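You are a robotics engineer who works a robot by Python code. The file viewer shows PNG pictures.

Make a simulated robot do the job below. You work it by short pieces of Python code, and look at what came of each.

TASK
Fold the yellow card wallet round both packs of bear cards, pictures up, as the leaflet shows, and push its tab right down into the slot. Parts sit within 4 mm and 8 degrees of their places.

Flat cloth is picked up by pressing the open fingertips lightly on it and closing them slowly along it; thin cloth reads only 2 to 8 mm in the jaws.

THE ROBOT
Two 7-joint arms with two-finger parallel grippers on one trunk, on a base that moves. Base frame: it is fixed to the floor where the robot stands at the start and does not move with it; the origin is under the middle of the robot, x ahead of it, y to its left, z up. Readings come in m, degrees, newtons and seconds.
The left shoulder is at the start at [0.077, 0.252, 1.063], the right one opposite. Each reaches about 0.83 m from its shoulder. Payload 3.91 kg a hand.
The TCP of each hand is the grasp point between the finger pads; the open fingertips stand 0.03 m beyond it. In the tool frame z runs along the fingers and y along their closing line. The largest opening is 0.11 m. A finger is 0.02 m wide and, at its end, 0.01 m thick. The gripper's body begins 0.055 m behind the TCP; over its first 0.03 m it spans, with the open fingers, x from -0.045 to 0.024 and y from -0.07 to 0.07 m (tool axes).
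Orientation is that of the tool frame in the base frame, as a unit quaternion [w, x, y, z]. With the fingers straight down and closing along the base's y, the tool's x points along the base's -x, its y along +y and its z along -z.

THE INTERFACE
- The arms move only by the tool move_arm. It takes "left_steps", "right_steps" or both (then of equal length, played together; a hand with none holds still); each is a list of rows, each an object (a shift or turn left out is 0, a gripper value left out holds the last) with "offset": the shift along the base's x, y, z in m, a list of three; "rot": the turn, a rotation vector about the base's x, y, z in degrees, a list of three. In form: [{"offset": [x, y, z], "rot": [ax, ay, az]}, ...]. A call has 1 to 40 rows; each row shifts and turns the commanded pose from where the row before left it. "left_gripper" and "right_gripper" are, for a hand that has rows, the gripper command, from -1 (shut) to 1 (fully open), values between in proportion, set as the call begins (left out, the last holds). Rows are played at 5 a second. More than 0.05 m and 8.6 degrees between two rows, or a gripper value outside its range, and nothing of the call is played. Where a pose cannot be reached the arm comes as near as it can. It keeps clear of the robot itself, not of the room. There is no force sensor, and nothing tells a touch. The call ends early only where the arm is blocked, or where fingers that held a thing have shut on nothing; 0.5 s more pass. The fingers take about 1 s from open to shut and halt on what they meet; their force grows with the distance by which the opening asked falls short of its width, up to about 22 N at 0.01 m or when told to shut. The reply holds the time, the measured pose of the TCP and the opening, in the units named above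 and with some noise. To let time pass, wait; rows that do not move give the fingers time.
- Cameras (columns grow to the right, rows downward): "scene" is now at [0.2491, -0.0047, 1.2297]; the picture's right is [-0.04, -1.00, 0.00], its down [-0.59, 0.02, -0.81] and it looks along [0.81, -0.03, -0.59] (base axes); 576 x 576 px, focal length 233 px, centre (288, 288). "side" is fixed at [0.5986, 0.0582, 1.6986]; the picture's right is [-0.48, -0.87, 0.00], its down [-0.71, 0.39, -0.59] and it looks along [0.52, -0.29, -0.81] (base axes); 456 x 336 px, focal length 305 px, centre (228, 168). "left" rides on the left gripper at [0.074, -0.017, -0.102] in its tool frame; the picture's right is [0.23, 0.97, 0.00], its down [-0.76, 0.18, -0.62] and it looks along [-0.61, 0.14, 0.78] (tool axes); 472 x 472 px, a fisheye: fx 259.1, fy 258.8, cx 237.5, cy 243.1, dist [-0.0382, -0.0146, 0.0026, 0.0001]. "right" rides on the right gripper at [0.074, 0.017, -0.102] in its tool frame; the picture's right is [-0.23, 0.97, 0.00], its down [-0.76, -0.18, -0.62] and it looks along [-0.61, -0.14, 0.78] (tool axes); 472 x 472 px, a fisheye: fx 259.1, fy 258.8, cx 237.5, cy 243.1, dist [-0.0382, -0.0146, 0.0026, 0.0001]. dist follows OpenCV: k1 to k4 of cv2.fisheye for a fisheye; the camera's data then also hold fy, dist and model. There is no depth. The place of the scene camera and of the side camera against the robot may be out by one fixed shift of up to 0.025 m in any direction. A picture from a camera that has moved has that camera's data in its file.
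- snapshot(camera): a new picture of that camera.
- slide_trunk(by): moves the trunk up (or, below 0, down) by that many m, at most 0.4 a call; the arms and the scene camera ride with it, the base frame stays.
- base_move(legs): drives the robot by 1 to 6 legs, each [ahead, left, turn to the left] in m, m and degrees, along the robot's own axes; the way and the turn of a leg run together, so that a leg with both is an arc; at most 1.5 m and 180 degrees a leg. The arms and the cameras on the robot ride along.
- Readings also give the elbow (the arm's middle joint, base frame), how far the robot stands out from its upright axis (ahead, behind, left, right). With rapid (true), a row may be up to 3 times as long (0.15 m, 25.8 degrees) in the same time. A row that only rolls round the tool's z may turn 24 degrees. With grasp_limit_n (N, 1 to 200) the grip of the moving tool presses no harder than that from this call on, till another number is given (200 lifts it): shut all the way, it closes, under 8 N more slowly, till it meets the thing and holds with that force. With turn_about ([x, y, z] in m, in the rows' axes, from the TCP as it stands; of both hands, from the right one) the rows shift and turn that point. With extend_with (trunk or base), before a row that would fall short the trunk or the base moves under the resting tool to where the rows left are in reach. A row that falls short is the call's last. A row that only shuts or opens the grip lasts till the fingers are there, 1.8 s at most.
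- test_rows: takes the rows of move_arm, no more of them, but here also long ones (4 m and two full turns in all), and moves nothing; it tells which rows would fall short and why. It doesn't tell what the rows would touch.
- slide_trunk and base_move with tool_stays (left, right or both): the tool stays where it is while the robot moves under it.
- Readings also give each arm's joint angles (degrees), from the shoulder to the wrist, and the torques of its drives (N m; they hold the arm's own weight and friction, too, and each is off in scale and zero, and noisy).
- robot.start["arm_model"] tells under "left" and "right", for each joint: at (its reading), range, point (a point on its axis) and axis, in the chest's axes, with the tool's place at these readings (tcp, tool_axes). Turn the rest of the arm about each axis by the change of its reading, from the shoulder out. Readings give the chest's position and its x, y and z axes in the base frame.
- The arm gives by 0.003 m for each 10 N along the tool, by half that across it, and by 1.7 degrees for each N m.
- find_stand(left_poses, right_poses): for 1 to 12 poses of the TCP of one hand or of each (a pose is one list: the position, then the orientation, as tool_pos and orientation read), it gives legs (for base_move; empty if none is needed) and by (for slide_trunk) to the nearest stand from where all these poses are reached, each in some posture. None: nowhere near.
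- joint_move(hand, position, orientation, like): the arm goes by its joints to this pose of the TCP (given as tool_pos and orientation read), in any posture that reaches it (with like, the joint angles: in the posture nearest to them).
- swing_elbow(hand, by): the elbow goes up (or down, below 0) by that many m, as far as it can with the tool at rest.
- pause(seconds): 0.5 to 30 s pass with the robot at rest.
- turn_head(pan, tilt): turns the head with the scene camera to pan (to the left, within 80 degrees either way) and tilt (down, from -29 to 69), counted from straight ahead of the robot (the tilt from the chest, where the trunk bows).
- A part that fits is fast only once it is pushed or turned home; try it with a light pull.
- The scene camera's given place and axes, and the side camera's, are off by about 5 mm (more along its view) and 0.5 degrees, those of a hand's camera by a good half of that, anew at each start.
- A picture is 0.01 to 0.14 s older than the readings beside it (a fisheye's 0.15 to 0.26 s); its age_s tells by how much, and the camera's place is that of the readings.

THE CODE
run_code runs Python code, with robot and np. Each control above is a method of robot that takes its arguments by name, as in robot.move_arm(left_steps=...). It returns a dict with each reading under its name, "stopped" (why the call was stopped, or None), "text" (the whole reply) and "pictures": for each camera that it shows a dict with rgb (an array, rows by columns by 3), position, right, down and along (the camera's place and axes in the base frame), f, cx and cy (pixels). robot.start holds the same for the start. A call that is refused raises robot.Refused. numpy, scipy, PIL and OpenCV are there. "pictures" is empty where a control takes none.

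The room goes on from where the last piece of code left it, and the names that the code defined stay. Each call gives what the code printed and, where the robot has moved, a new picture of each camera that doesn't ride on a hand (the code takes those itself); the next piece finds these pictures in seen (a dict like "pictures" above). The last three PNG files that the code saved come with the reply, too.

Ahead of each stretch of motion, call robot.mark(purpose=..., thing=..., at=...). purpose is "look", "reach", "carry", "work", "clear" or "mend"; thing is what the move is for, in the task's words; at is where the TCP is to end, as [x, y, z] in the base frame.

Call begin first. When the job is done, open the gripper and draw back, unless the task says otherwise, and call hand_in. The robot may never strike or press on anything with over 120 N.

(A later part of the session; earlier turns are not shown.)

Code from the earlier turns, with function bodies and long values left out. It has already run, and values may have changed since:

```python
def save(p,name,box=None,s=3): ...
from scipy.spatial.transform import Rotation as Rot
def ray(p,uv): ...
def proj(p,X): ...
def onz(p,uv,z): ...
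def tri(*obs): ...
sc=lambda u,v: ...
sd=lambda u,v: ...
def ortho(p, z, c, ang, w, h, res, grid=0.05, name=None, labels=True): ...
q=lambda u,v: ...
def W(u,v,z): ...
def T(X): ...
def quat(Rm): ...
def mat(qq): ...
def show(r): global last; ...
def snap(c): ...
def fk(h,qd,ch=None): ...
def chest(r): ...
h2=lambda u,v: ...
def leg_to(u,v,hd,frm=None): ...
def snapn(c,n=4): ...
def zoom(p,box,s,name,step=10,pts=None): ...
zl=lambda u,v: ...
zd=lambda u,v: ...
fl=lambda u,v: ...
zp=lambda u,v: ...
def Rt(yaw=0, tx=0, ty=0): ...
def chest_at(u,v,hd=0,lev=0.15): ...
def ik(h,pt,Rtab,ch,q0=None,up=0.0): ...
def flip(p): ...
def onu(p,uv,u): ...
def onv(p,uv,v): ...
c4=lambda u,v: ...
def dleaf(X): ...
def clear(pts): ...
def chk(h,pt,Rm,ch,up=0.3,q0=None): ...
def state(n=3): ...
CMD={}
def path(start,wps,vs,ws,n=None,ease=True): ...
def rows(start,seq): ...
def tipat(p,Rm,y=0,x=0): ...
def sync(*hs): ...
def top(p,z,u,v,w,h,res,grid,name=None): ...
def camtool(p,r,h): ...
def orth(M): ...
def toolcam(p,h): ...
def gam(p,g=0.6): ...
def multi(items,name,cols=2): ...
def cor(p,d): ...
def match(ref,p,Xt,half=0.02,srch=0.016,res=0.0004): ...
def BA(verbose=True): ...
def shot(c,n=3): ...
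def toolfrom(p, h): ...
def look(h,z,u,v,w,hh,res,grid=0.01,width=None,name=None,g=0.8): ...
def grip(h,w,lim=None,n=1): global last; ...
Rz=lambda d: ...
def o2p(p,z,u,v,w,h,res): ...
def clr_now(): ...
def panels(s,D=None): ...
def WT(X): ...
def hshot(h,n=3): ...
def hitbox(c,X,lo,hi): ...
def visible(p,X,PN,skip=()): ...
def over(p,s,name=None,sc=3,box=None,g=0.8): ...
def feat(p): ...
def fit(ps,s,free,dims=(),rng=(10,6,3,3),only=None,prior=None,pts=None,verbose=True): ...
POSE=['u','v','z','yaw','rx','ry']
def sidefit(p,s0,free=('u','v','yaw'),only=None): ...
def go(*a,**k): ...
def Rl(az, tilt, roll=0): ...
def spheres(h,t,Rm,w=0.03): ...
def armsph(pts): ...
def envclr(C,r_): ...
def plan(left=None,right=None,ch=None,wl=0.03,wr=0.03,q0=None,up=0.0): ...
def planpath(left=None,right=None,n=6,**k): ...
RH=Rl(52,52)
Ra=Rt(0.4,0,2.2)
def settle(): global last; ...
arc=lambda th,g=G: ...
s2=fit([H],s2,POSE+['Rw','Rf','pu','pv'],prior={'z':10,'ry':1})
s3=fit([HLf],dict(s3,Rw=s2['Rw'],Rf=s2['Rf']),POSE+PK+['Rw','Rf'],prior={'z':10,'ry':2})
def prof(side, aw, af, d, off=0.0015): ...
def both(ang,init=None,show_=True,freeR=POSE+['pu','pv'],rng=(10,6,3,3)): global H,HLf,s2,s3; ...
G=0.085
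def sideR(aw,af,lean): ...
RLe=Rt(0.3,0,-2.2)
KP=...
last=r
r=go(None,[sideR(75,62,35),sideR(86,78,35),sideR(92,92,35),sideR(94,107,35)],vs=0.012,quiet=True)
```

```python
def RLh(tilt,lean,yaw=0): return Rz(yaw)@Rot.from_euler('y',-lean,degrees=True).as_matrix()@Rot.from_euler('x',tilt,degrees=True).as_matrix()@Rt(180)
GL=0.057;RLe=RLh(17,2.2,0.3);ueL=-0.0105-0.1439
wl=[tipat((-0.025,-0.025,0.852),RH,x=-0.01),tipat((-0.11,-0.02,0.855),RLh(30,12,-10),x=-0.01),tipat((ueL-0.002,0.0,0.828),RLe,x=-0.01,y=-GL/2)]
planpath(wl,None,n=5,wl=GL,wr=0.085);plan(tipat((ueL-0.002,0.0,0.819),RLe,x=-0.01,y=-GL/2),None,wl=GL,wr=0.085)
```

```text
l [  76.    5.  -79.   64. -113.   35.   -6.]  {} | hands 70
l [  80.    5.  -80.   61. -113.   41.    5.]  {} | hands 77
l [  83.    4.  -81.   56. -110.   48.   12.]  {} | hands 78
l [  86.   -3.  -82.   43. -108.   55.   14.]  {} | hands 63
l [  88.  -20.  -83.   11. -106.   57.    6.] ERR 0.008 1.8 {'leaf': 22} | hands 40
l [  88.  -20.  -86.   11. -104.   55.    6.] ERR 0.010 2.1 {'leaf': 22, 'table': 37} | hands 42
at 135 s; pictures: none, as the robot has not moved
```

```python
RLe=RLh(23,2.2,0.3);vL=-0.014
wl=[tipat((-0.025,-0.025,0.852),RH,x=-0.01),tipat((-0.11,-0.025,0.853),RLh(32,12,-10),x=-0.01),tipat((ueL-0.002,vL,0.828),RLe,x=-0.01,y=-GL/2)]
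plan(tipat((ueL-0.002,vL,0.819),RLe,x=-0.01,y=-GL/2),None,wl=GL,wr=0.085)
def shift(h,d): return (CMD[h][0]+np.array(d,float),CMD[h][1])
robot.mark(purpose='reach',thing='left side flap of the wallet',at=list(W(*wl[-1][0])))
r=go(wl,shift('right',(0.001,0,-0.0016)),lg=GL,vs=0.03,quiet=True);settle();show(last)
HLf=hshot('left');s3=fit([HLf],dict(s3,z=820),POSE+['pu','pv'],prior={'z':10,'ry':1,'rx':1});over(HLf,s3,'b.png');
```

```text
l [  85.   -7.  -85.   37. -116.   55.   22.]  {'table': 36} | hands 57
left cmd [-0.1291 -0.0164  0.8606] meas-cmd mm [-0.5 -1.   0.9]
right cmd [0.0135 0.0306 0.893 ] meas-cmd mm [-1.4 -0.1  3.2]
stopped: None  t 137.4
left T [-0.1293 -0.0173  0.8615] w 0.0566 x [-0.02   0.918  0.396] z [ 0.036  0.396 -0.917] elb [-0.217 -0.382  1.102]
   q [85.3, -6.0, -83.7, 40.3, -117.4, 57.1, 23.8] tq [21.11, -3.26, 4.92, 4.25, -0.07, -0.06, 0.06]
right T [0.0121 0.0305 0.8961] w 0.0843 x [ 0.006 -1.    -0.005] z [-0.57   0.001 -0.822] elb [ 0.339 -0.127  1.201]
   q [106.3, 35.0, -121.6, 72.0, -48.2, 32.5, -142.2] tq [15.13, 0.52, 4.04, -0.89, -0.23, 0.07, -0.01]
base [ 0.1092 -0.602 ] 49.8 trunk [-0.473, 0.041] out [0.683, 0.28, 0.313, 0.501] chest [ 0.101  -0.5899  1.2243] [0.1843, 0.2172, 0.9586]
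n 303 med 0.18 u=-13.1(0.2) v=1.0(0.2) z=819.1(0.2) yaw=-0.0(0.1) rx=-0.1(0.1) ry=-0.1(0.2) pu=-1.9(0.3) pv=-0.4(0.2)
at 137 s; pictures: scene, side, b.png
```

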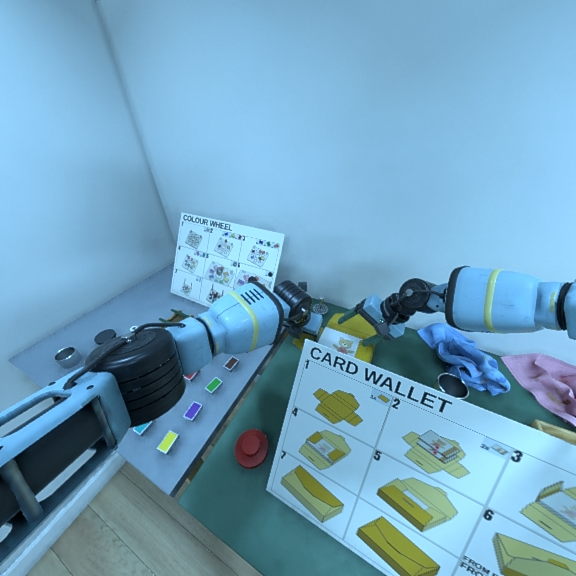

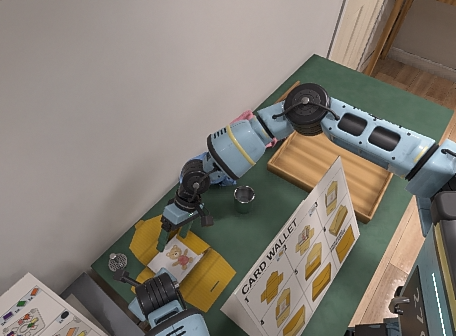

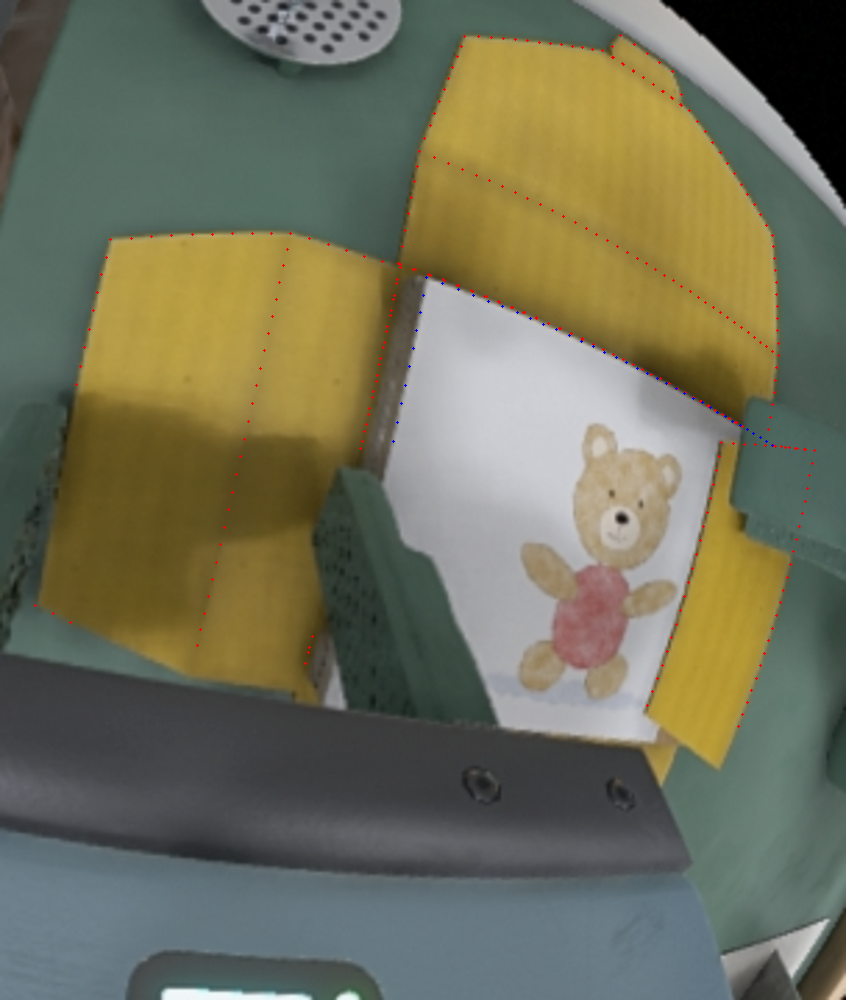

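```python
RLe=RLh(23,2.3,0.0)
r=go([tipat((-0.1592,vL,0.824),RLe,x=-0.01,y=-GL/2),tipat((-0.1592,vL,0.8168),RLe,x=-0.01,y=-GL/2)],vs=0.005,quiet=True);print(last['left_joint torques'])
grip('left',0.026,1.6);print(last['left_joint torques'],last['clock'])
HLf=hshot('left',1);zoom(gam(HLf),(150,160,230,240),10,'a.png')
```

```text
left cmd [-0.132  -0.0165  0.8494] meas-cmd mm [-1.6 -0.1  2.7]
[18.02, -3.48, 3.56, 2.62, -0.21, -0.23, 0.12]
left width 0.0489 None
[18.14, -5.15, 4.05, 4.1, 0.31, -0.3, 0.13] 143.7
at 145 s; pictures: scene, side, a.png
```

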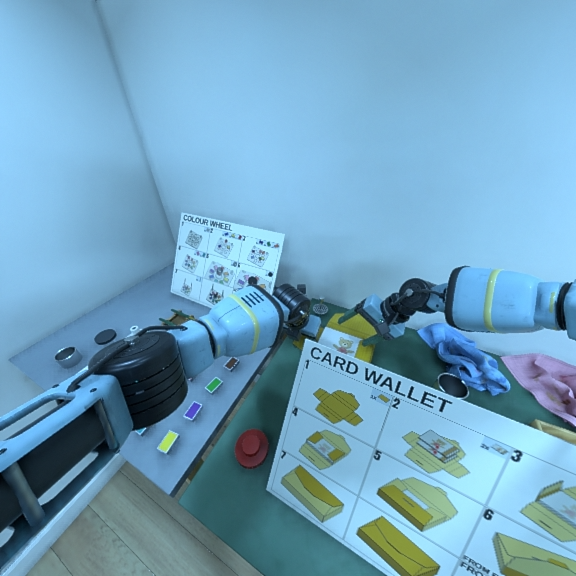

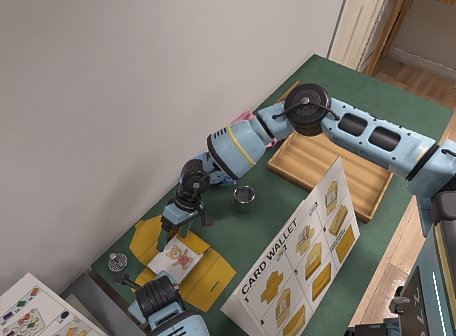

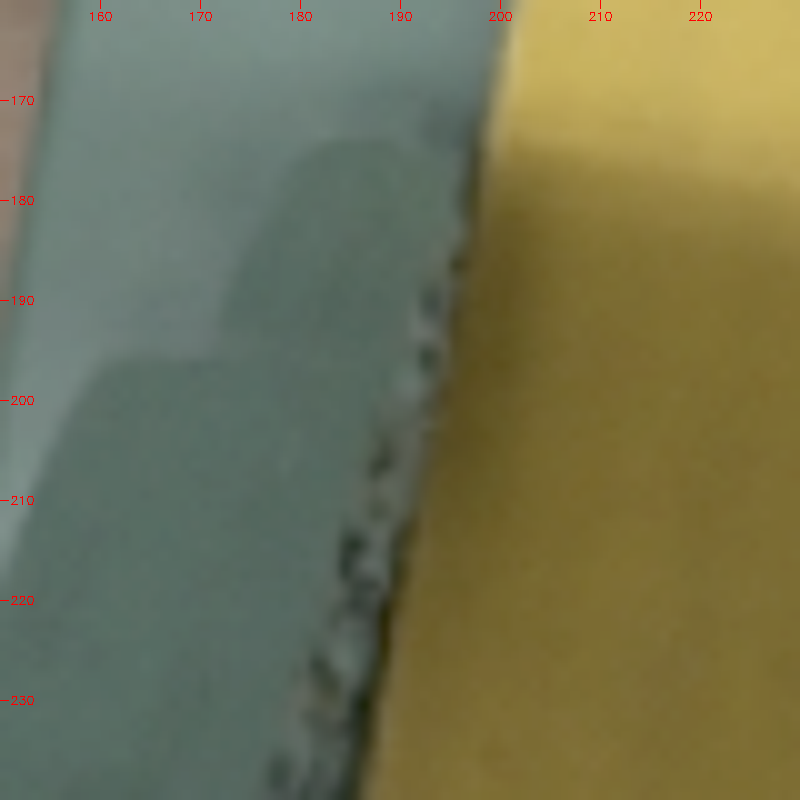

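```python
robot.mark(purpose='work',thing='left side flap of the wallet',at=list(W(-0.065,-0.03,0.875)))
uhL=-0.0877
arcL=lambda th,g=0.049:tipat((uhL-0.0675*np.cos(np.radians(th)),vL,0.8185+0.0675*np.sin(np.radians(th))),RLe,x=-0.01,y=-g/2)
r=go([arcL(t) for t in range(5,46,5)],vs=0.012,quiet=True,lg=0.0);print(last['left_gripper_width'])
grip('left',0.022,20);settle()
both(['Lw','Lf'],dict(Lw=45,Lf=25),rng=(20,10,6,3,3))
```

```text
left cmd [-0.1122 -0.0165  0.8987] meas-cmd mm [-0.2 -0.7  2. ]
0.0276
left width 0.0223 None
n 336 med 0.25 u=-9.4(0.1) v=2.1(0.2) z=817.6(0.3) yaw=0.8(0.1) rx=-0.2(0.1) ry=0.6(0.2) pu=-2.7(0.3) pv=-1.0(0.2) Lw=44.2(1.7) Lf=22.8(2.4)
n 316 med 0.13 u=-11.0(0.3) v=1.5(0.3) z=819.6(0.3) yaw=0.3(0.1) rx=0.2(0.1) ry=-0.5(0.2) pu=-2.2(0.3) pv=-0.3(0.3) Lw=55.8(1.9) Lf=7.4(3.0)
at 150 s; pictures: scene, side, a.png, b.png
```

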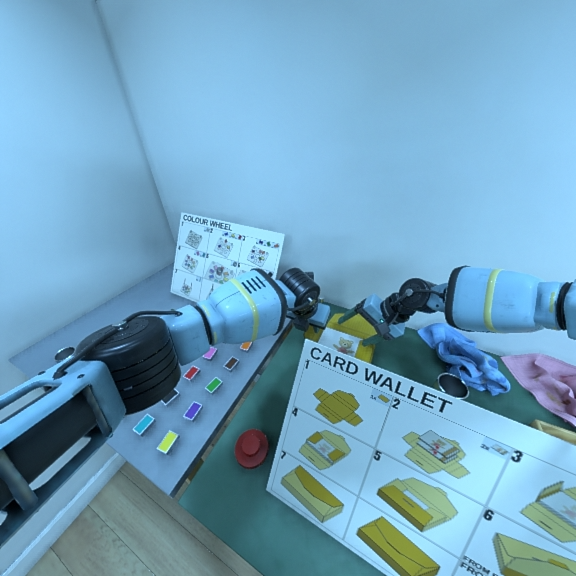

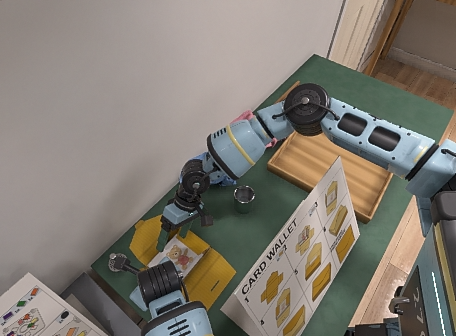

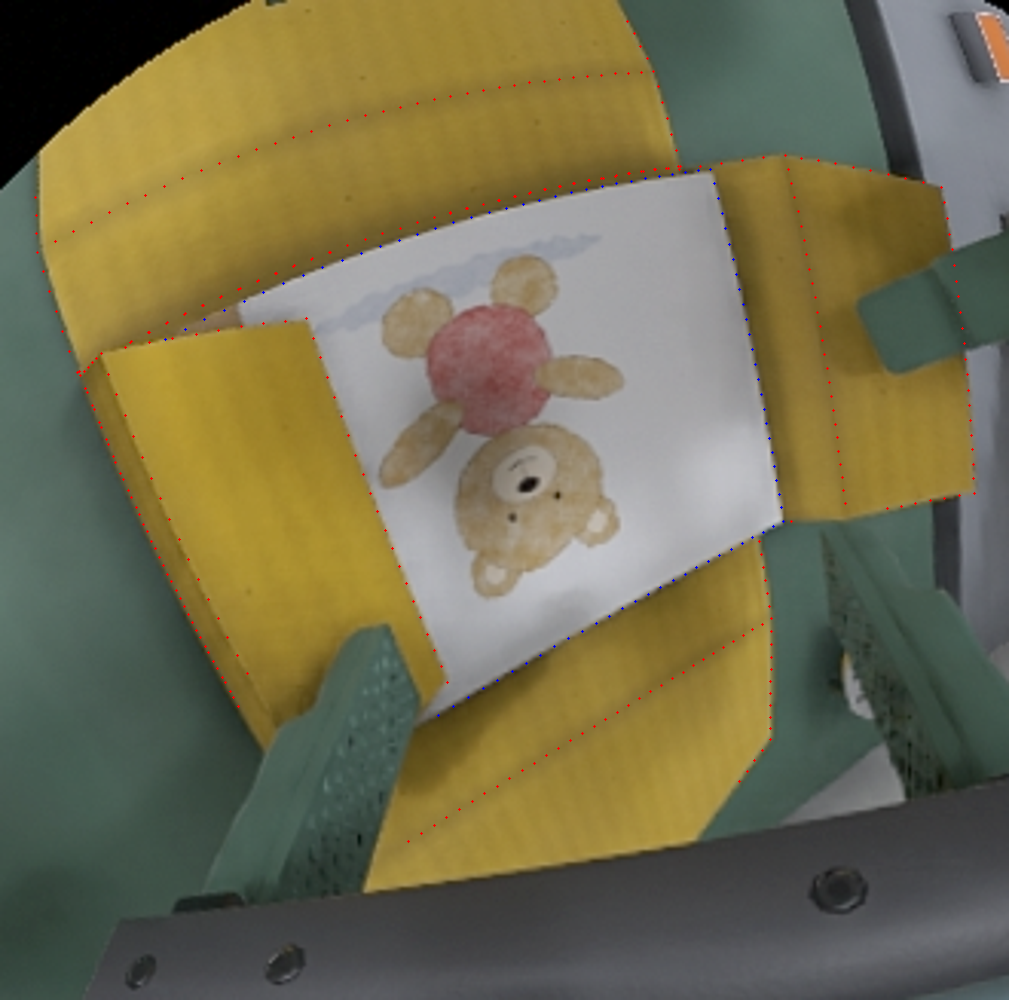

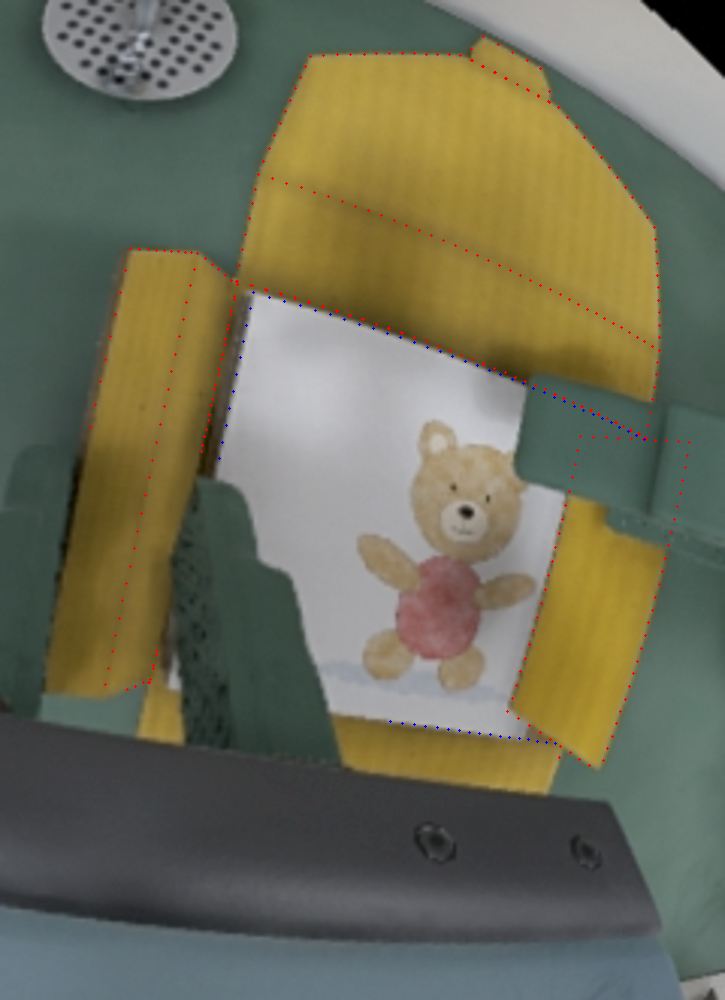

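```python
GL=0.022;uhL=-0.087;zhL=0.8193
def sideL(aw,af,tilt,lean,v):
    Rm=RLh(tilt,lean)
    if aw+af<180-lean: p=prof('S',aw,af,0.031); y=-GL/2
    else: p=prof('S',aw,af,0.023); y=-GL/2-0.009
    return tipat((uhL-p[0],v,zhL+p[1]),Rm,x=-0.01,y=y)
wl=[sideL(58,25,27,8,-0.016),sideL(76,31,31,16,-0.018),sideL(90,40,35,23,-0.02),sideL(93,58,38,27,-0.02),sideL(93,80,38,29,-0.02),sideL(93,103,38,29,-0.02)]
for w in wl: plan(w,None,wl=GL,wr=0.085)
piv=CMD['right'][0]+CMD['right'][1]@np.array([0,-G/2-0.009,0.03]);print(piv, CMD['right'][0]+CMD['right'][1]@np.array([0,G/2,0.03]))
for ln in (20,10,0): plan(wl[-1],tipat(piv,Rt(0.5,0,ln),y=-G/2-0.009),wl=GL,wr=0.085)
plan(wl[-1],tipat(piv,Rt(0.5,0,0),y=-G/2-0.009),wl=GL,wr=0.085,up=0.6)
for aw,af in ((76,31),(90,40),(98,45),(100,58),(100,70)): p=prof('S',aw,af,0.04);print(-0.086-p[0],0.8205+p[1])
```

```text
l [  87.   -1.  -81.   54. -118.   58.   32.]  {} | hands 48
l [  84.    2.  -80.   60. -118.   52.   36.]  {} | hands 50
l [  81.    5.  -78.   64. -119.   46.   39.]  {} | hands 54
l [  78.    5.  -77.   66. -121.   41.   41.]  {} | hands 57
l [  77.    5.  -77.   64. -119.   39.   40.]  {} | hands 58
l [  76.    5.  -77.   63. -119.   38.   39.]  {} | hands 60
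[0.0384 0.031  0.8389] [-0.0386  0.0302  0.8928]
l [  76.    5.  -77.   63. -119.   38.   39.]  {} | r [ 107.   26. -123.   65.  -61.   44. -128.]  {} | hands 26
l [  76.    5.  -77.   63. -119.   38.   39.]  {} | r [ 106.   19. -124.   57.  -64.   53. -124.]  {} | hands 2
l [  76.    5.  -77.   63. -119.   38.   39.]  {} | r [ 104.   11. -124.   46.  -66.   63. -124.]  {'leaf': 38} | hands -19
l [  76.    5.  -77.   63. -119.   38.   39.]  {} | r [ 110.    5. -147.   46.  -41.   56. -130.]  {} | hands -19
-0.08251340202182578 0.8863590281313334
-0.06143756227721688 0.8801059591392889
-0.051060455305954516 0.8734980601159168
-0.044612406732778324 0.8644496566028285
-0.04200601317133802 0.8564977558205373
at 150 s; pictures: none, as the robot has not moved
```

```python
A4=tipat(piv,Rt(0.5,0,0),y=-G/2-0.009)
for tl,ln in ((48,35),(45,45),(52,45),(40,48),(55,35)):
    print(tl,ln,end=' ');plan(sideL(93,103,tl,ln,-0.025),A4,wl=GL,wr=0.085)
```

```text
48 35 l [  71.    9.  -78.   71. -135.   27.   55.]  {'table': 24} | r [ 104.   11. -124.   46.  -66.   63. -124.]  {'leaf': 38} | hands -4
45 45 l [  68.    9.  -71.   66. -110.   26.   33.]  {'table': 17} | r [ 104.   11. -124.   46.  -66.   63. -124.]  {'leaf': 38} | hands 3
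52 45 l [  65.   10.  -70.   70. -130.   21.   49.]  {'table': 9} | r [ 104.   11. -124.   46.  -66.   63. -124.]  {'leaf': 38} | hands 8
40 48 l [ 68.   7. -66.  61. -97.  33.  19.]  {'table': 18} | r [ 104.   11. -124.   46.  -66.   63. -124.]  {'leaf': 38} | hands 7
55 35 l [  61.    8.  -65.   74. -151.   29.   56.]  {'leaf': 36, 'table': 15} | r [ 104.   11. -124.   46.  -66.   63. -124.]  {'leaf': 38} | hands 5
at 150 s; pictures: none, as the robot has not moved
```

```python
wl=[sideL(58,25,27,8,-0.016),sideL(76,31,31,16,-0.019),sideL(90,40,36,24,-0.022),sideL(93,58,40,30,-0.025),sideL(93,80,42,34,-0.025),sideL(93,102,42,35,-0.025)]
r=go(wl,vs=0.013,quiet=True);settle();show(last)
both(['Lw','Lf','Rw','Rf'],dict(Lw=98,Lf=100),rng=(10,6,3,3))
```

```text
left cmd [-0.0632 -0.0376  0.878 ] meas-cmd mm [-0.4 -0.1  1.6]
stopped: None  t 152.9
left T [-0.0633 -0.0377  0.8793] w 0.0217 x [-0.385  0.741  0.55 ] z [ 0.422  0.672 -0.609] elb [-0.273 -0.441  1.035]
   q [72.2, 7.6, -74.6, 67.1, -121.5, 33.0, 41.5] tq [17.95, -4.52, 5.51, 5.45, 0.19, -0.01, 0.14]
right T [0.0126 0.0306 0.8959] w 0.0844 x [ 0.007 -1.    -0.003] z [-0.569 -0.001 -0.823] elb [ 0.34  -0.127  1.201]
   q [106.3, 35.0, -121.7, 71.8, -48.2, 32.8, -142.1] tq [15.82, -0.56, 4.96, -1.02, -0.07, -0.16, -0.05]
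base [ 0.1092 -0.602 ] 49.8 trunk [-0.473, 0.041] out [0.644, 0.28, 0.343, 0.501] chest [ 0.1011 -0.5899  1.2243] [0.1843, 0.2172, 0.9586]
n 328 med 0.15 u=-10.2(0.1) v=2.1(0.2) z=817.0(0.6) yaw=0.8(0.1) rx=-0.1(0.2) ry=1.5(0.5) pu=3.1(24.5) pv=-0.9(0.3) Lw=97.8(0.7) Lf=98.4(1.6) Rw=102.6(2.1) Rf=94.0(1.5)
n 303 med 0.13 u=-10.3(0.3) v=2.3(0.5) z=819.0(0.5) yaw=-0.2(0.2) rx=0.1(0.2) ry=-0.7(0.2) pu=-1.9(30.0) pv=-1.2(0.5) Lw=104.5(3.5) Lf=94.3(1.8) Rw=99.0(1.0) Rf=98.4(1.7)
at 153 s; pictures: scene, side, a.png, b.png
```

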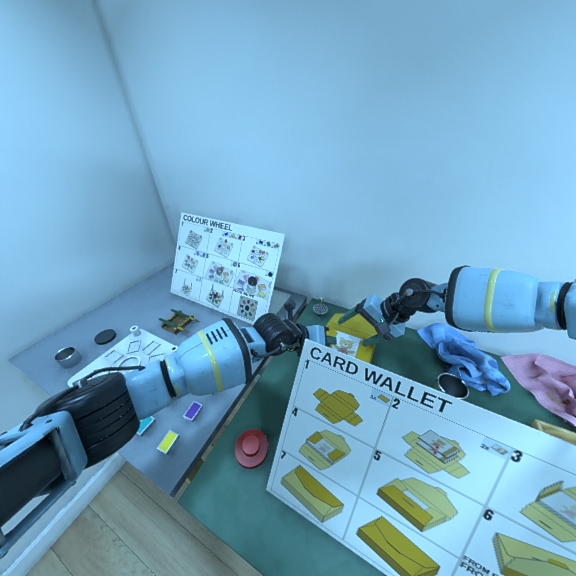

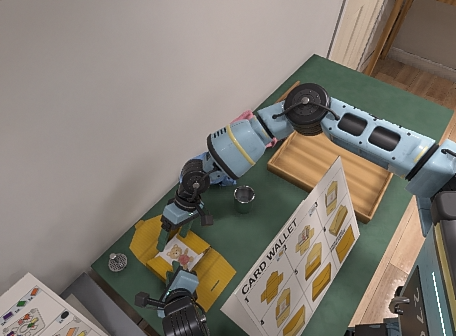

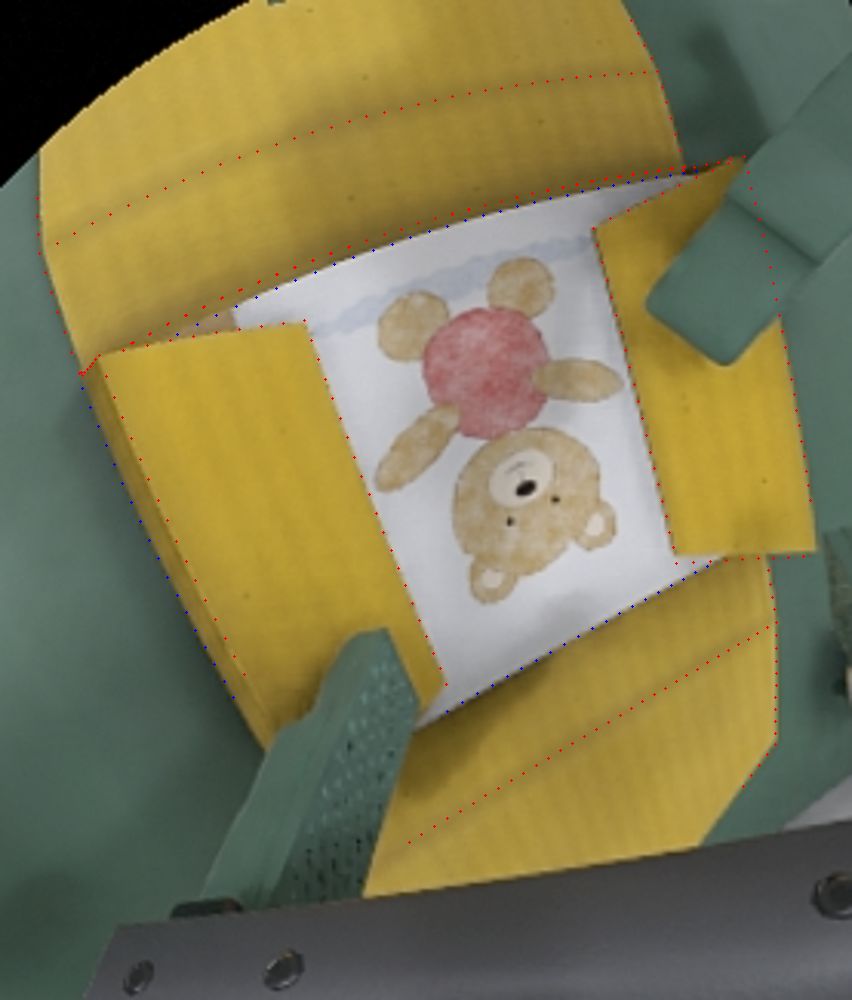

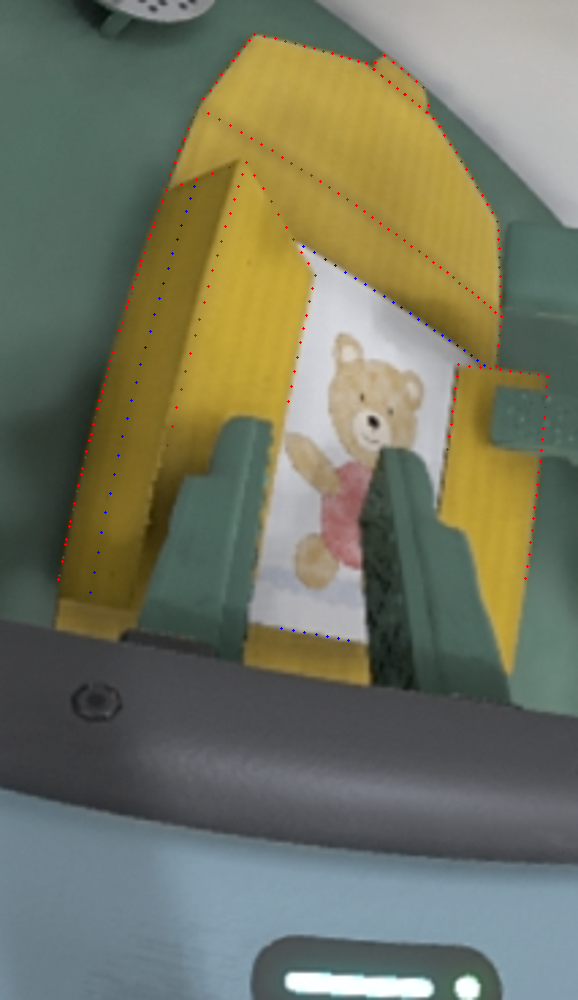

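```python
s2['pu']=s3['pu']=-1.3
for _ in range(2): last=robot.pause(seconds=30)
show(last)
for ln in (14,12,10):
    A=tipat(piv,Rt(0.5,0,ln),y=-G/2-0.009);plan(CMD['left'],A,wl=GL,wr=0.085);print(A[0]+A[1]@np.array([0,G/2,0.03]))
    plan(sideL(84,80,42,35,-0.025),A,wl=GL,wr=0.085)
```

```text
stopped: None  t 212.9
left T [-0.0634 -0.0378  0.8785] w 0.0216 x [-0.384  0.742  0.549] z [ 0.422  0.67  -0.61 ] elb [-0.273 -0.441  1.035]
   q [72.2, 7.6, -74.6, 67.1, -121.3, 33.0, 41.4] tq [18.22, -2.86, 5.73, 5.38, 0.02, -0.12, 0.11]
right T [0.0114 0.0304 0.8957] w 0.0842 x [ 0.006 -1.    -0.008] z [-0.572  0.003 -0.821] elb [ 0.34  -0.126  1.201]
   q [106.2, 35.0, -121.5, 71.8, -48.2, 32.6, -142.3] tq [15.5, 0.05, 4.76, -1.03, -0.13, 0.1, -0.03]
base [ 0.1092 -0.602 ] 49.8 trunk [-0.473, 0.041] out [0.644, 0.28, 0.343, 0.501] chest [ 0.1011 -0.5898  1.2243] [0.1844, 0.2172, 0.9586]
l [  72.    8.  -75.   67. -120.   33.   41.]  {'table': 31} | r [ 107.   22. -124.   60.  -62.   49. -126.]  {} | hands 22
[-0.0528  0.0302  0.8617]
l [  73.    9.  -74.   69. -120.   34.   41.]  {} | r [ 107.   22. -124.   60.  -62.   49. -126.]  {} | hands 21
l [  72.    8.  -75.   67. -120.   33.   41.]  {'table': 31} | r [ 107.   20. -125.   59.  -62.   51. -125.]  {} | hands 17
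[-0.0535  0.0302  0.8585]
l [  73.    9.  -74.   69. -120.   34.   41.]  {} | r [ 107.   20. -125.   59.  -62.   51. -125.]  {} | hands 16
l [  72.    8.  -75.   67. -120.   33.   41.]  {'table': 31} | r [ 106.   19. -124.   57.  -64.   53. -124.]  {} | hands 12
[-0.0541  0.0302  0.8552]
l [  73.    9.  -74.   69. -120.   34.   41.]  {} | r [ 106.   19. -124.   57.  -64.   53. -124.]  {} | hands 10
at 213 s; pictures: scene, side
```

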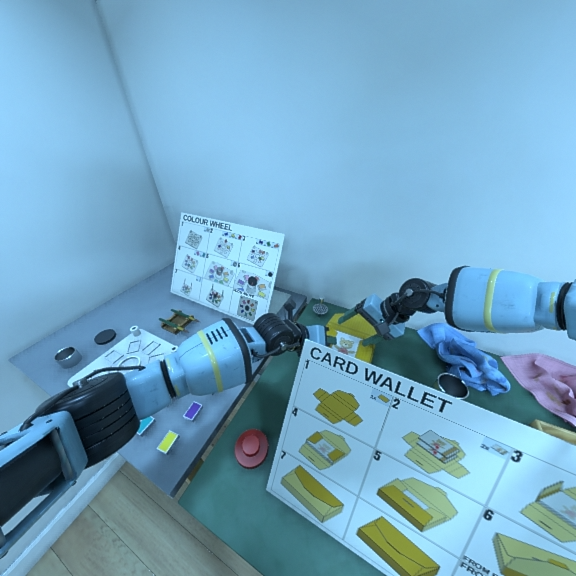

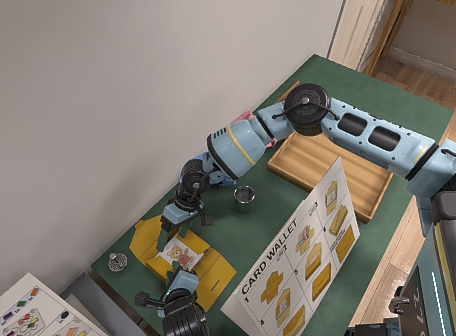

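```python
robot.mark(purpose='work',thing='both side flaps of the wallet, held down',at=list(W(*A4[0])))
AR=lambda ln,dz=0:tipat(piv+[0,0,dz],Rt(0.5,0,ln),y=-G/2-0.009)
r=go(None,[AR(27,0.0003),AR(19,0.0005),AR(11,0.0007)],ws=5,quiet=True);clr_now();print(last['right_joint torques'])
r=go([sideL(92,90,42,35,-0.026),sideL(86,76,42,35,-0.03)],vs=0.006,quiet=True);settle()
both(['Lw','Lf','Rw','Rf'],dict(Lw=88,Lf=80),rng=(10,6,3,3),freeR=POSE)
```

```text
right cmd [-0.0064  0.0306  0.8789] meas-cmd mm [-1.5 -0.3  3.1]
left leaflet clearance 0.052
right leaflet clearance 0.062
[17.4, -0.68, 4.77, -1.95, 0.24, 0.14, 0.05]
left cmd [-0.0678 -0.0426  0.891 ] meas-cmd mm [-1.7 -0.7  0.5]
n 249 med 0.13 u=-10.1(0.4) v=1.8(0.1) z=817.6(0.2) yaw=0.7(0.1) rx=-0.7(0.2) ry=0.2(0.6) Lw=84.4(0.8) Lf=80.8(1.3) Rw=98.7(0.7) Rf=95.0(9.1)
n 264 med 0.14 u=-9.8(0.4) v=2.9(0.6) z=819.7(0.7) yaw=-0.2(0.2) rx=0.3(0.3) ry=-0.8(0.2) pu=-1.2(30.0) pv=-1.6(0.6) Lw=85.1(22.7) Lf=73.2(23.1) Rw=98.2(1.3) Rf=99.3(2.0)
at 216 s; pictures: scene, side, a.png, b.png
```

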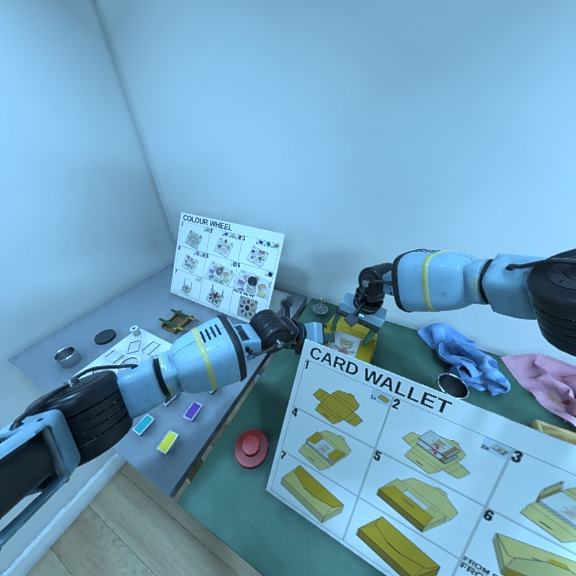

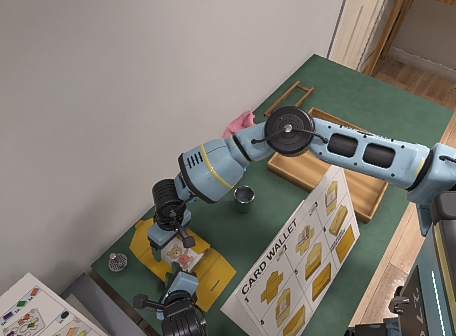

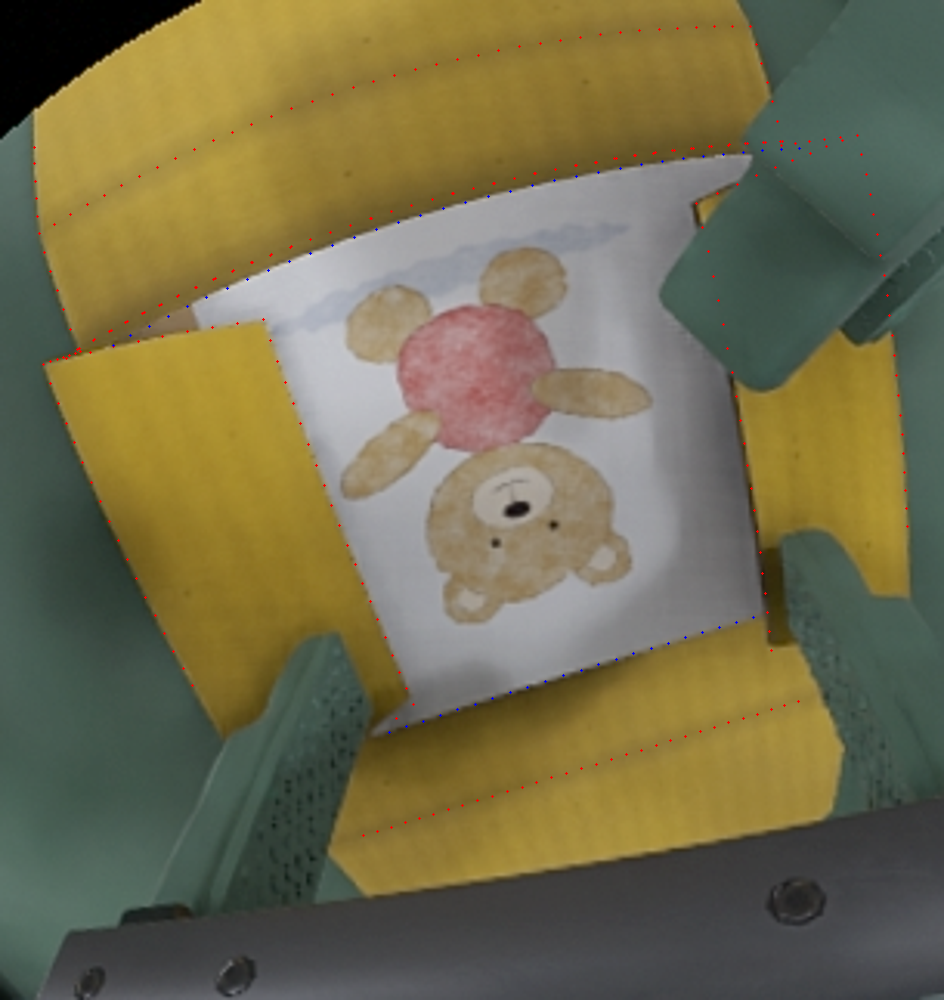

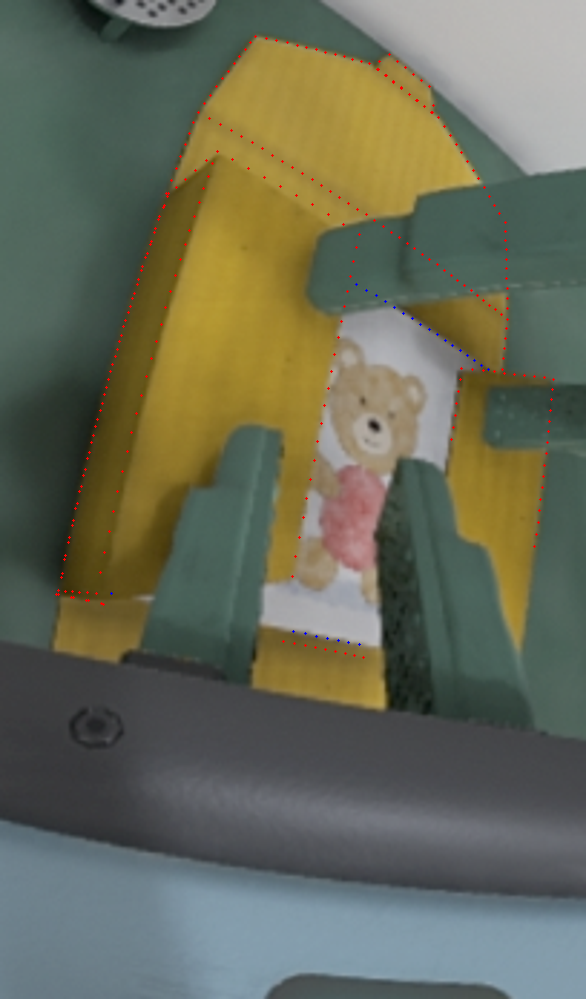

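```python
robot.mark(purpose='clear',thing='left side flap of the wallet',at=list(W(-0.16,-0.05,0.92)))
wl=[shift('left',(-0.01,-0.008,0.008)),tipat((-0.17,-0.045,0.885),RLh(28,6),x=-0.01,y=-0.0285)]
r=go(wl,vs=0.03,quiet=True,lg=0.03)
robot.mark(purpose='work',thing='both side flaps of the wallet, held down',at=list(W(-0.009,0.031,0.871)))
G=0.0793
r=go(None,[tipat((-0.011,0.0306,0.8475),Rt(0.5,0,5)),tipat((-0.0095,0.0306,0.8435),Rt(0.5))],vs=0.004,ws=3,rg=G,quiet=True);settle();clr_now();show(last)
both(['Lw','Lf','Rw','Rf'],dict(Lw=95,Lf=98,Rw=96,Rf=98),rng=(10,6,3,3),freeR=POSE)
```

```text
left cmd [-0.1449 -0.0503  0.919 ] meas-cmd mm [-0.5  1.5 -0.5]
right cmd [-0.0095  0.0306  0.8735] meas-cmd mm [-1.1  0.2 -0.7]
left leaflet clearance 0.059
right leaflet clearance 0.041
stopped: None  t 220.2
left T [-0.1455 -0.0489  0.9189] w 0.03 x [-0.049  0.884  0.465] z [ 0.097  0.467 -0.879] elb [-0.302 -0.414  1.113]
   q [87.7, 9.8, -82.7, 68.7, -119.7, 60.2, 36.3] tq [20.54, -2.45, 7.46, 3.87, -0.13, -0.17, 0.08]
right T [-0.0105  0.0308  0.8729] w 0.0787 x [ 0.009 -1.     0.004] z [-0.003 -0.004 -1.   ] elb [ 0.209 -0.144  1.196]
   q [105.5, 11.9, -126.8, 48.4, -64.1, 62.4, -123.6] tq [21.42, 0.7, 4.49, -2.74, -0.17, -0.03, -0.05]
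base [ 0.1092 -0.602 ] 49.8 trunk [-0.473, 0.041] out [0.672, 0.28, 0.35, 0.377] chest [ 0.0998 -0.5898  1.2231] [0.1856, 0.2185, 0.958]
n 318 med 0.14 u=-9.5(0.2) v=2.1(0.1) z=820.4(0.2) yaw=0.7(0.1) rx=-0.4(0.1) ry=0.1(0.2) Lw=90.0(0.5) Lf=97.7(29.8) Rw=97.8(0.4) Rf=100.6(1.8)
n 331 med 0.17 u=-11.5(0.4) v=3.6(0.2) z=818.5(0.6) yaw=-0.2(0.2) rx=-0.2(0.3) ry=-1.4(0.3) pu=3.7(1.0) pv=-2.7(0.3) Lw=133.6(15.7) Lf=73.9(14.9) Rw=97.5(0.9) Rf=97.3(1.7)
at 220 s; pictures: scene, side, a.png, b.png
```

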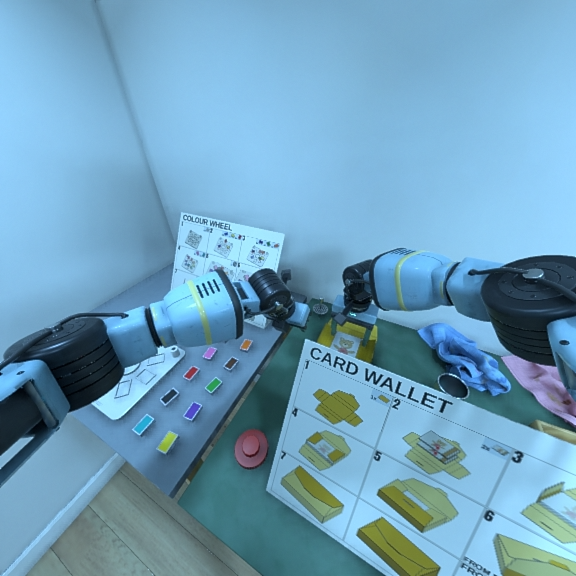

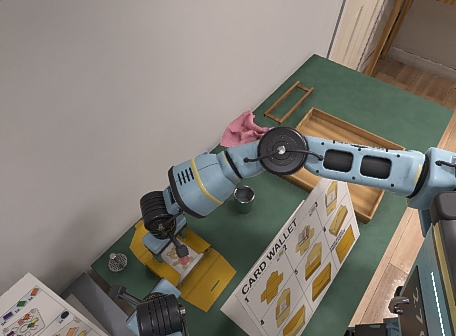

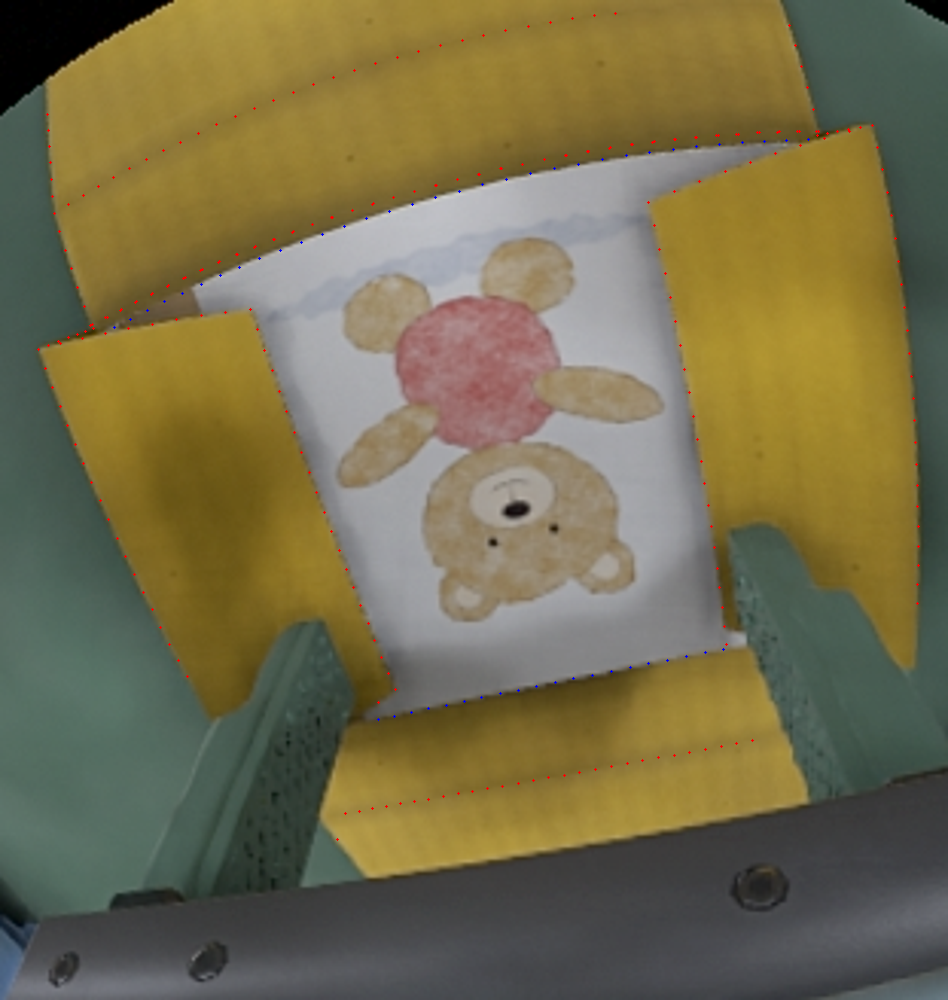

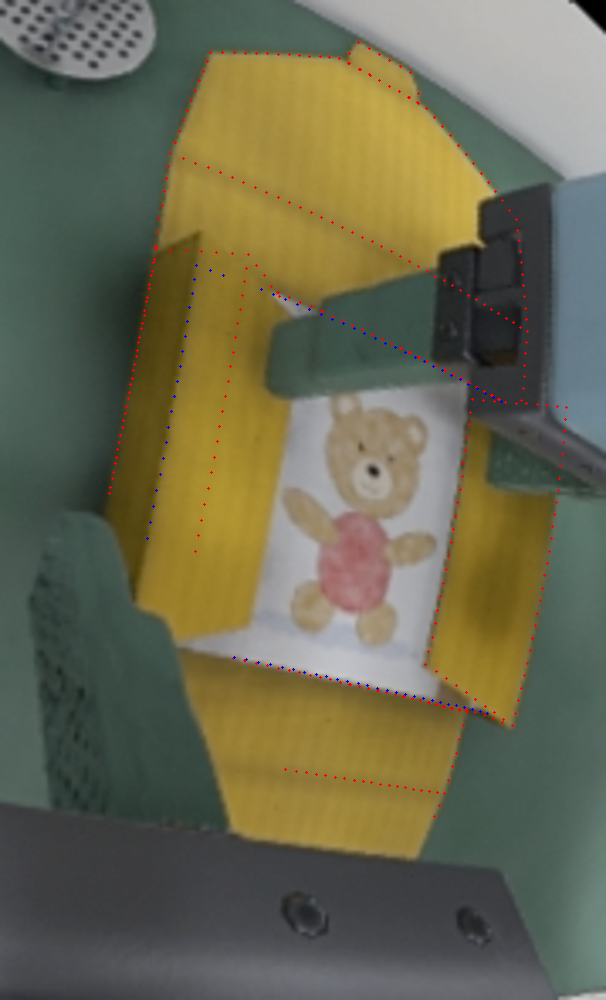

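```python
s3.update(Lw=90,Lf=100,pu=-1.3,pv=-1.2);s2.update(Lf=100)
c0=np.array([-0.0095,0.002,0]);c1=np.array([-0.012,-0.02,0])
def cen(ph): return c0+(c1-c0)*np.clip((ph-40)/50,0,1)
def rotR(ph,z=0.8435):
    tl=28*np.clip((ph-15)/75,0,1)
    Rm=Rz(-ph)@Rt(0.5,-tl,0)
    return tipat(cen(ph)+Rz(-ph)@np.array([0,0.0386,z]),Rm,x=-0.01)
GL=0.03
def rotL(ph,z=0.8185):
    f=ph/90; Rm=RLh(22+16*f,36-12*f)
    return tipat(cen(ph)+Rz(-ph)@np.array([-0.025,-0.136,z]),Rm,x=-0.01,y=-GL/2-0.009)
for ph in (0,15,30,45,60,75,90): print(ph,end=' ');plan(rotL(ph),rotR(ph),wl=GL,wr=G)
```

```text
0 l [  76.   15.  -85.   81. -104.   43.   40.]  {'leaf': 31, 'table': 28, 'red': 38} | r [ 106.   12. -127.   48.  -64.   63. -124.]  {} | hands 55
15 l [  77.   17.  -85.   81. -104.   42.   38.]  {'table': 28} | r [ 107.   13. -128.   51.  -64.   62. -108.]  {} | hands 59
30 l [  74.   17.  -78.   77. -107.   45.   33.]  {'table': 29} | r [ 106.   15. -128.   49.  -57.   63.  -99.]  {} | hands 74
45 l [  79.   17.  -85.   72. -102.   39.   31.]  {'table': 28} | r [ 106.   19. -126.   53.  -54.   60.  -87.]  {} | hands 86
60 l [  80.   14.  -85.   65. -101.   37.   28.]  {'table': 28} | r [ 106.   26. -121.   62.  -57.   55.  -71.]  {} | hands 94
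75 l [  80.   10.  -82.   57. -102.   36.   23.]  {'table': 27} | r [ 104.   34. -117.   73.  -64.   46.  -52.]  {} | hands 100
90 l [  79.    4.  -79.   48. -104.   35.   18.]  {'table': 26} | r [ 103.   41. -115.   85.  -77.   36.  -28.]  {} | hands 103
at 220 s; pictures: none, as the robot has not moved
```

```python
robot.mark(purpose='reach',thing='slot flap of the wallet',at=list(W(*rotL(0)[0])))
r=go([rotL(0,0.845),rotL(0,0.826)],vs=0.03,quiet=True);print(last['left_joint torques'])
r=go(rotL(0,0.8178),vs=0.005,quiet=True);print(last['left_joint torques']);clr_now();settle()
HLf=hshot('left',1);save(HLf,'a.png',None,2)
```

```text
left cmd [-0.0336 -0.136   0.8656] meas-cmd mm [ 0.1 -0.1  0.6]
[17.96, -3.43, 7.02, 5.52, 0.18, -0.29, 0.06]
left cmd [-0.0336 -0.136   0.8574] meas-cmd mm [-0.9  1.   3.2]
[14.52, -2.4, 4.7, 4.2, -0.21, -0.04, 0.03]
left leaflet clearance 0.024
right leaflet clearance 0.041
at 224 s; pictures: scene, side, a.png
```

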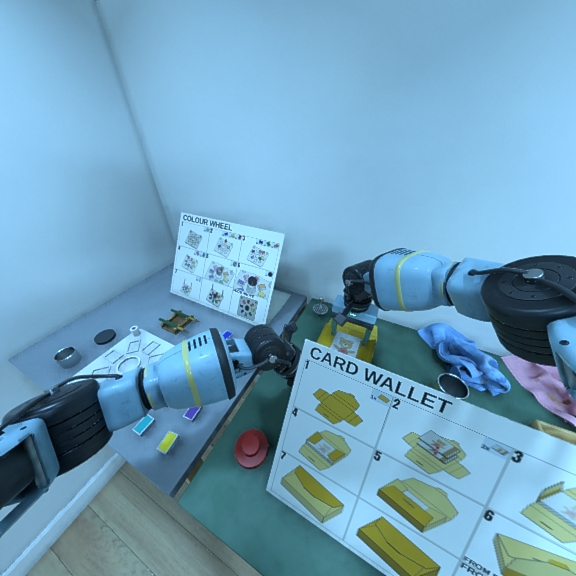

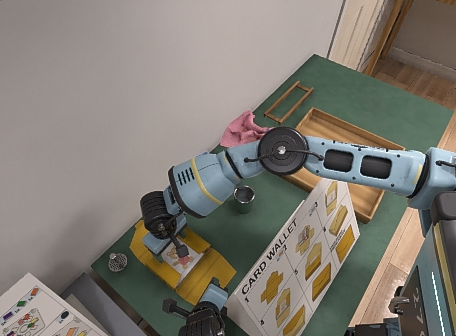

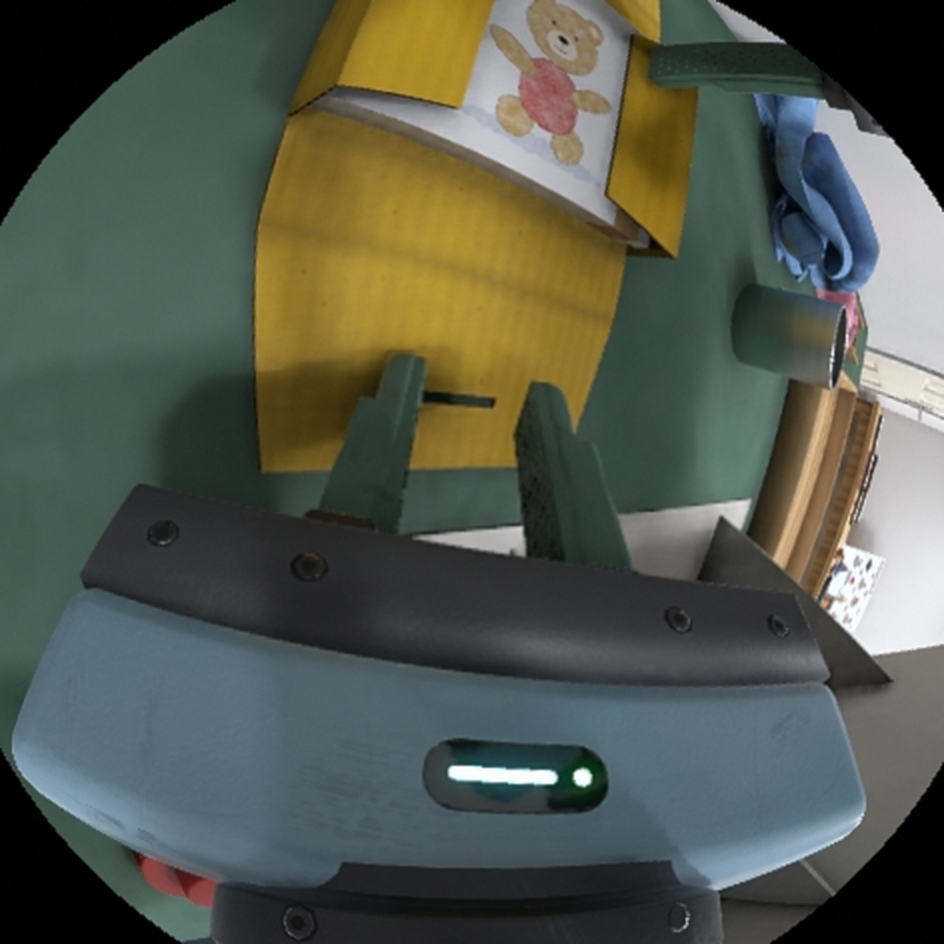

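```python
def seqgo(left=None,right=None,lg=None,rg=None,**kw):
    global last
    a=dict(kw)
    for h,sq in (('left',left),('right',right)):
        if sq is not None: a[h+'_steps']=rows(CMD[h],sq)
    if lg is not None: a['left_gripper']=float(np.clip(lg/0.055-1,-1,1))
    if rg is not None: a['right_gripper']=float(np.clip(rg/0.055-1,-1,1))
    last=robot.move_arm(**a)
    for h,sq in (('left',left),('right',right)):
        if sq is not None: CMD[h]=sq[-1]; print(h,'meas-cmd',((T(last[h+'_tool_pos'])-CMD[h][0])*1000).round(1),last[h+'_joint torques'],last[h+'_gripper_width'])
    if last['stopped']: print('STOPPED',last['stopped']); sync()
    return last
robot.mark(purpose='work',thing='yellow card wallet, turned to bring the lid in reach',at=list(W(*rotR(90)[0])))
phs=[1.5,4,7,10]
seqgo([rotL(p,0.8182) for p in phs],[rotR(p) for p in phs]);settle()
H=hshot('right',2);s2=fit([H],dict(s2,yaw=-8),POSE+['Lw','Rw','Lf','Rf'],prior={'z':10,'ry':1,'rx':1,'Lf':5});over(H,s2,'a.png');
```

```text
left meas-cmd [ 1.3 -0.2  2.8] [16.22, -0.47, 6.47, 2.98, -0.42, 0.18, -0.01] 0.0288
right meas-cmd [-0.1 -0.2 -0.5] [20.72, -0.71, 4.91, -2.7, 0.0, 0.05, -0.02] 0.0787
n 311 med 0.13 u=-10.7(0.3) v=4.5(0.1) z=820.3(0.2) yaw=-5.0(0.1) rx=-0.3(0.1) ry=0.2(0.3) Lw=94.6(0.5) Rw=88.6(0.5) Lf=92.6(14.2) Rf=109.7(2.1)
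at 226 s; pictures: scene, side, a.png
```

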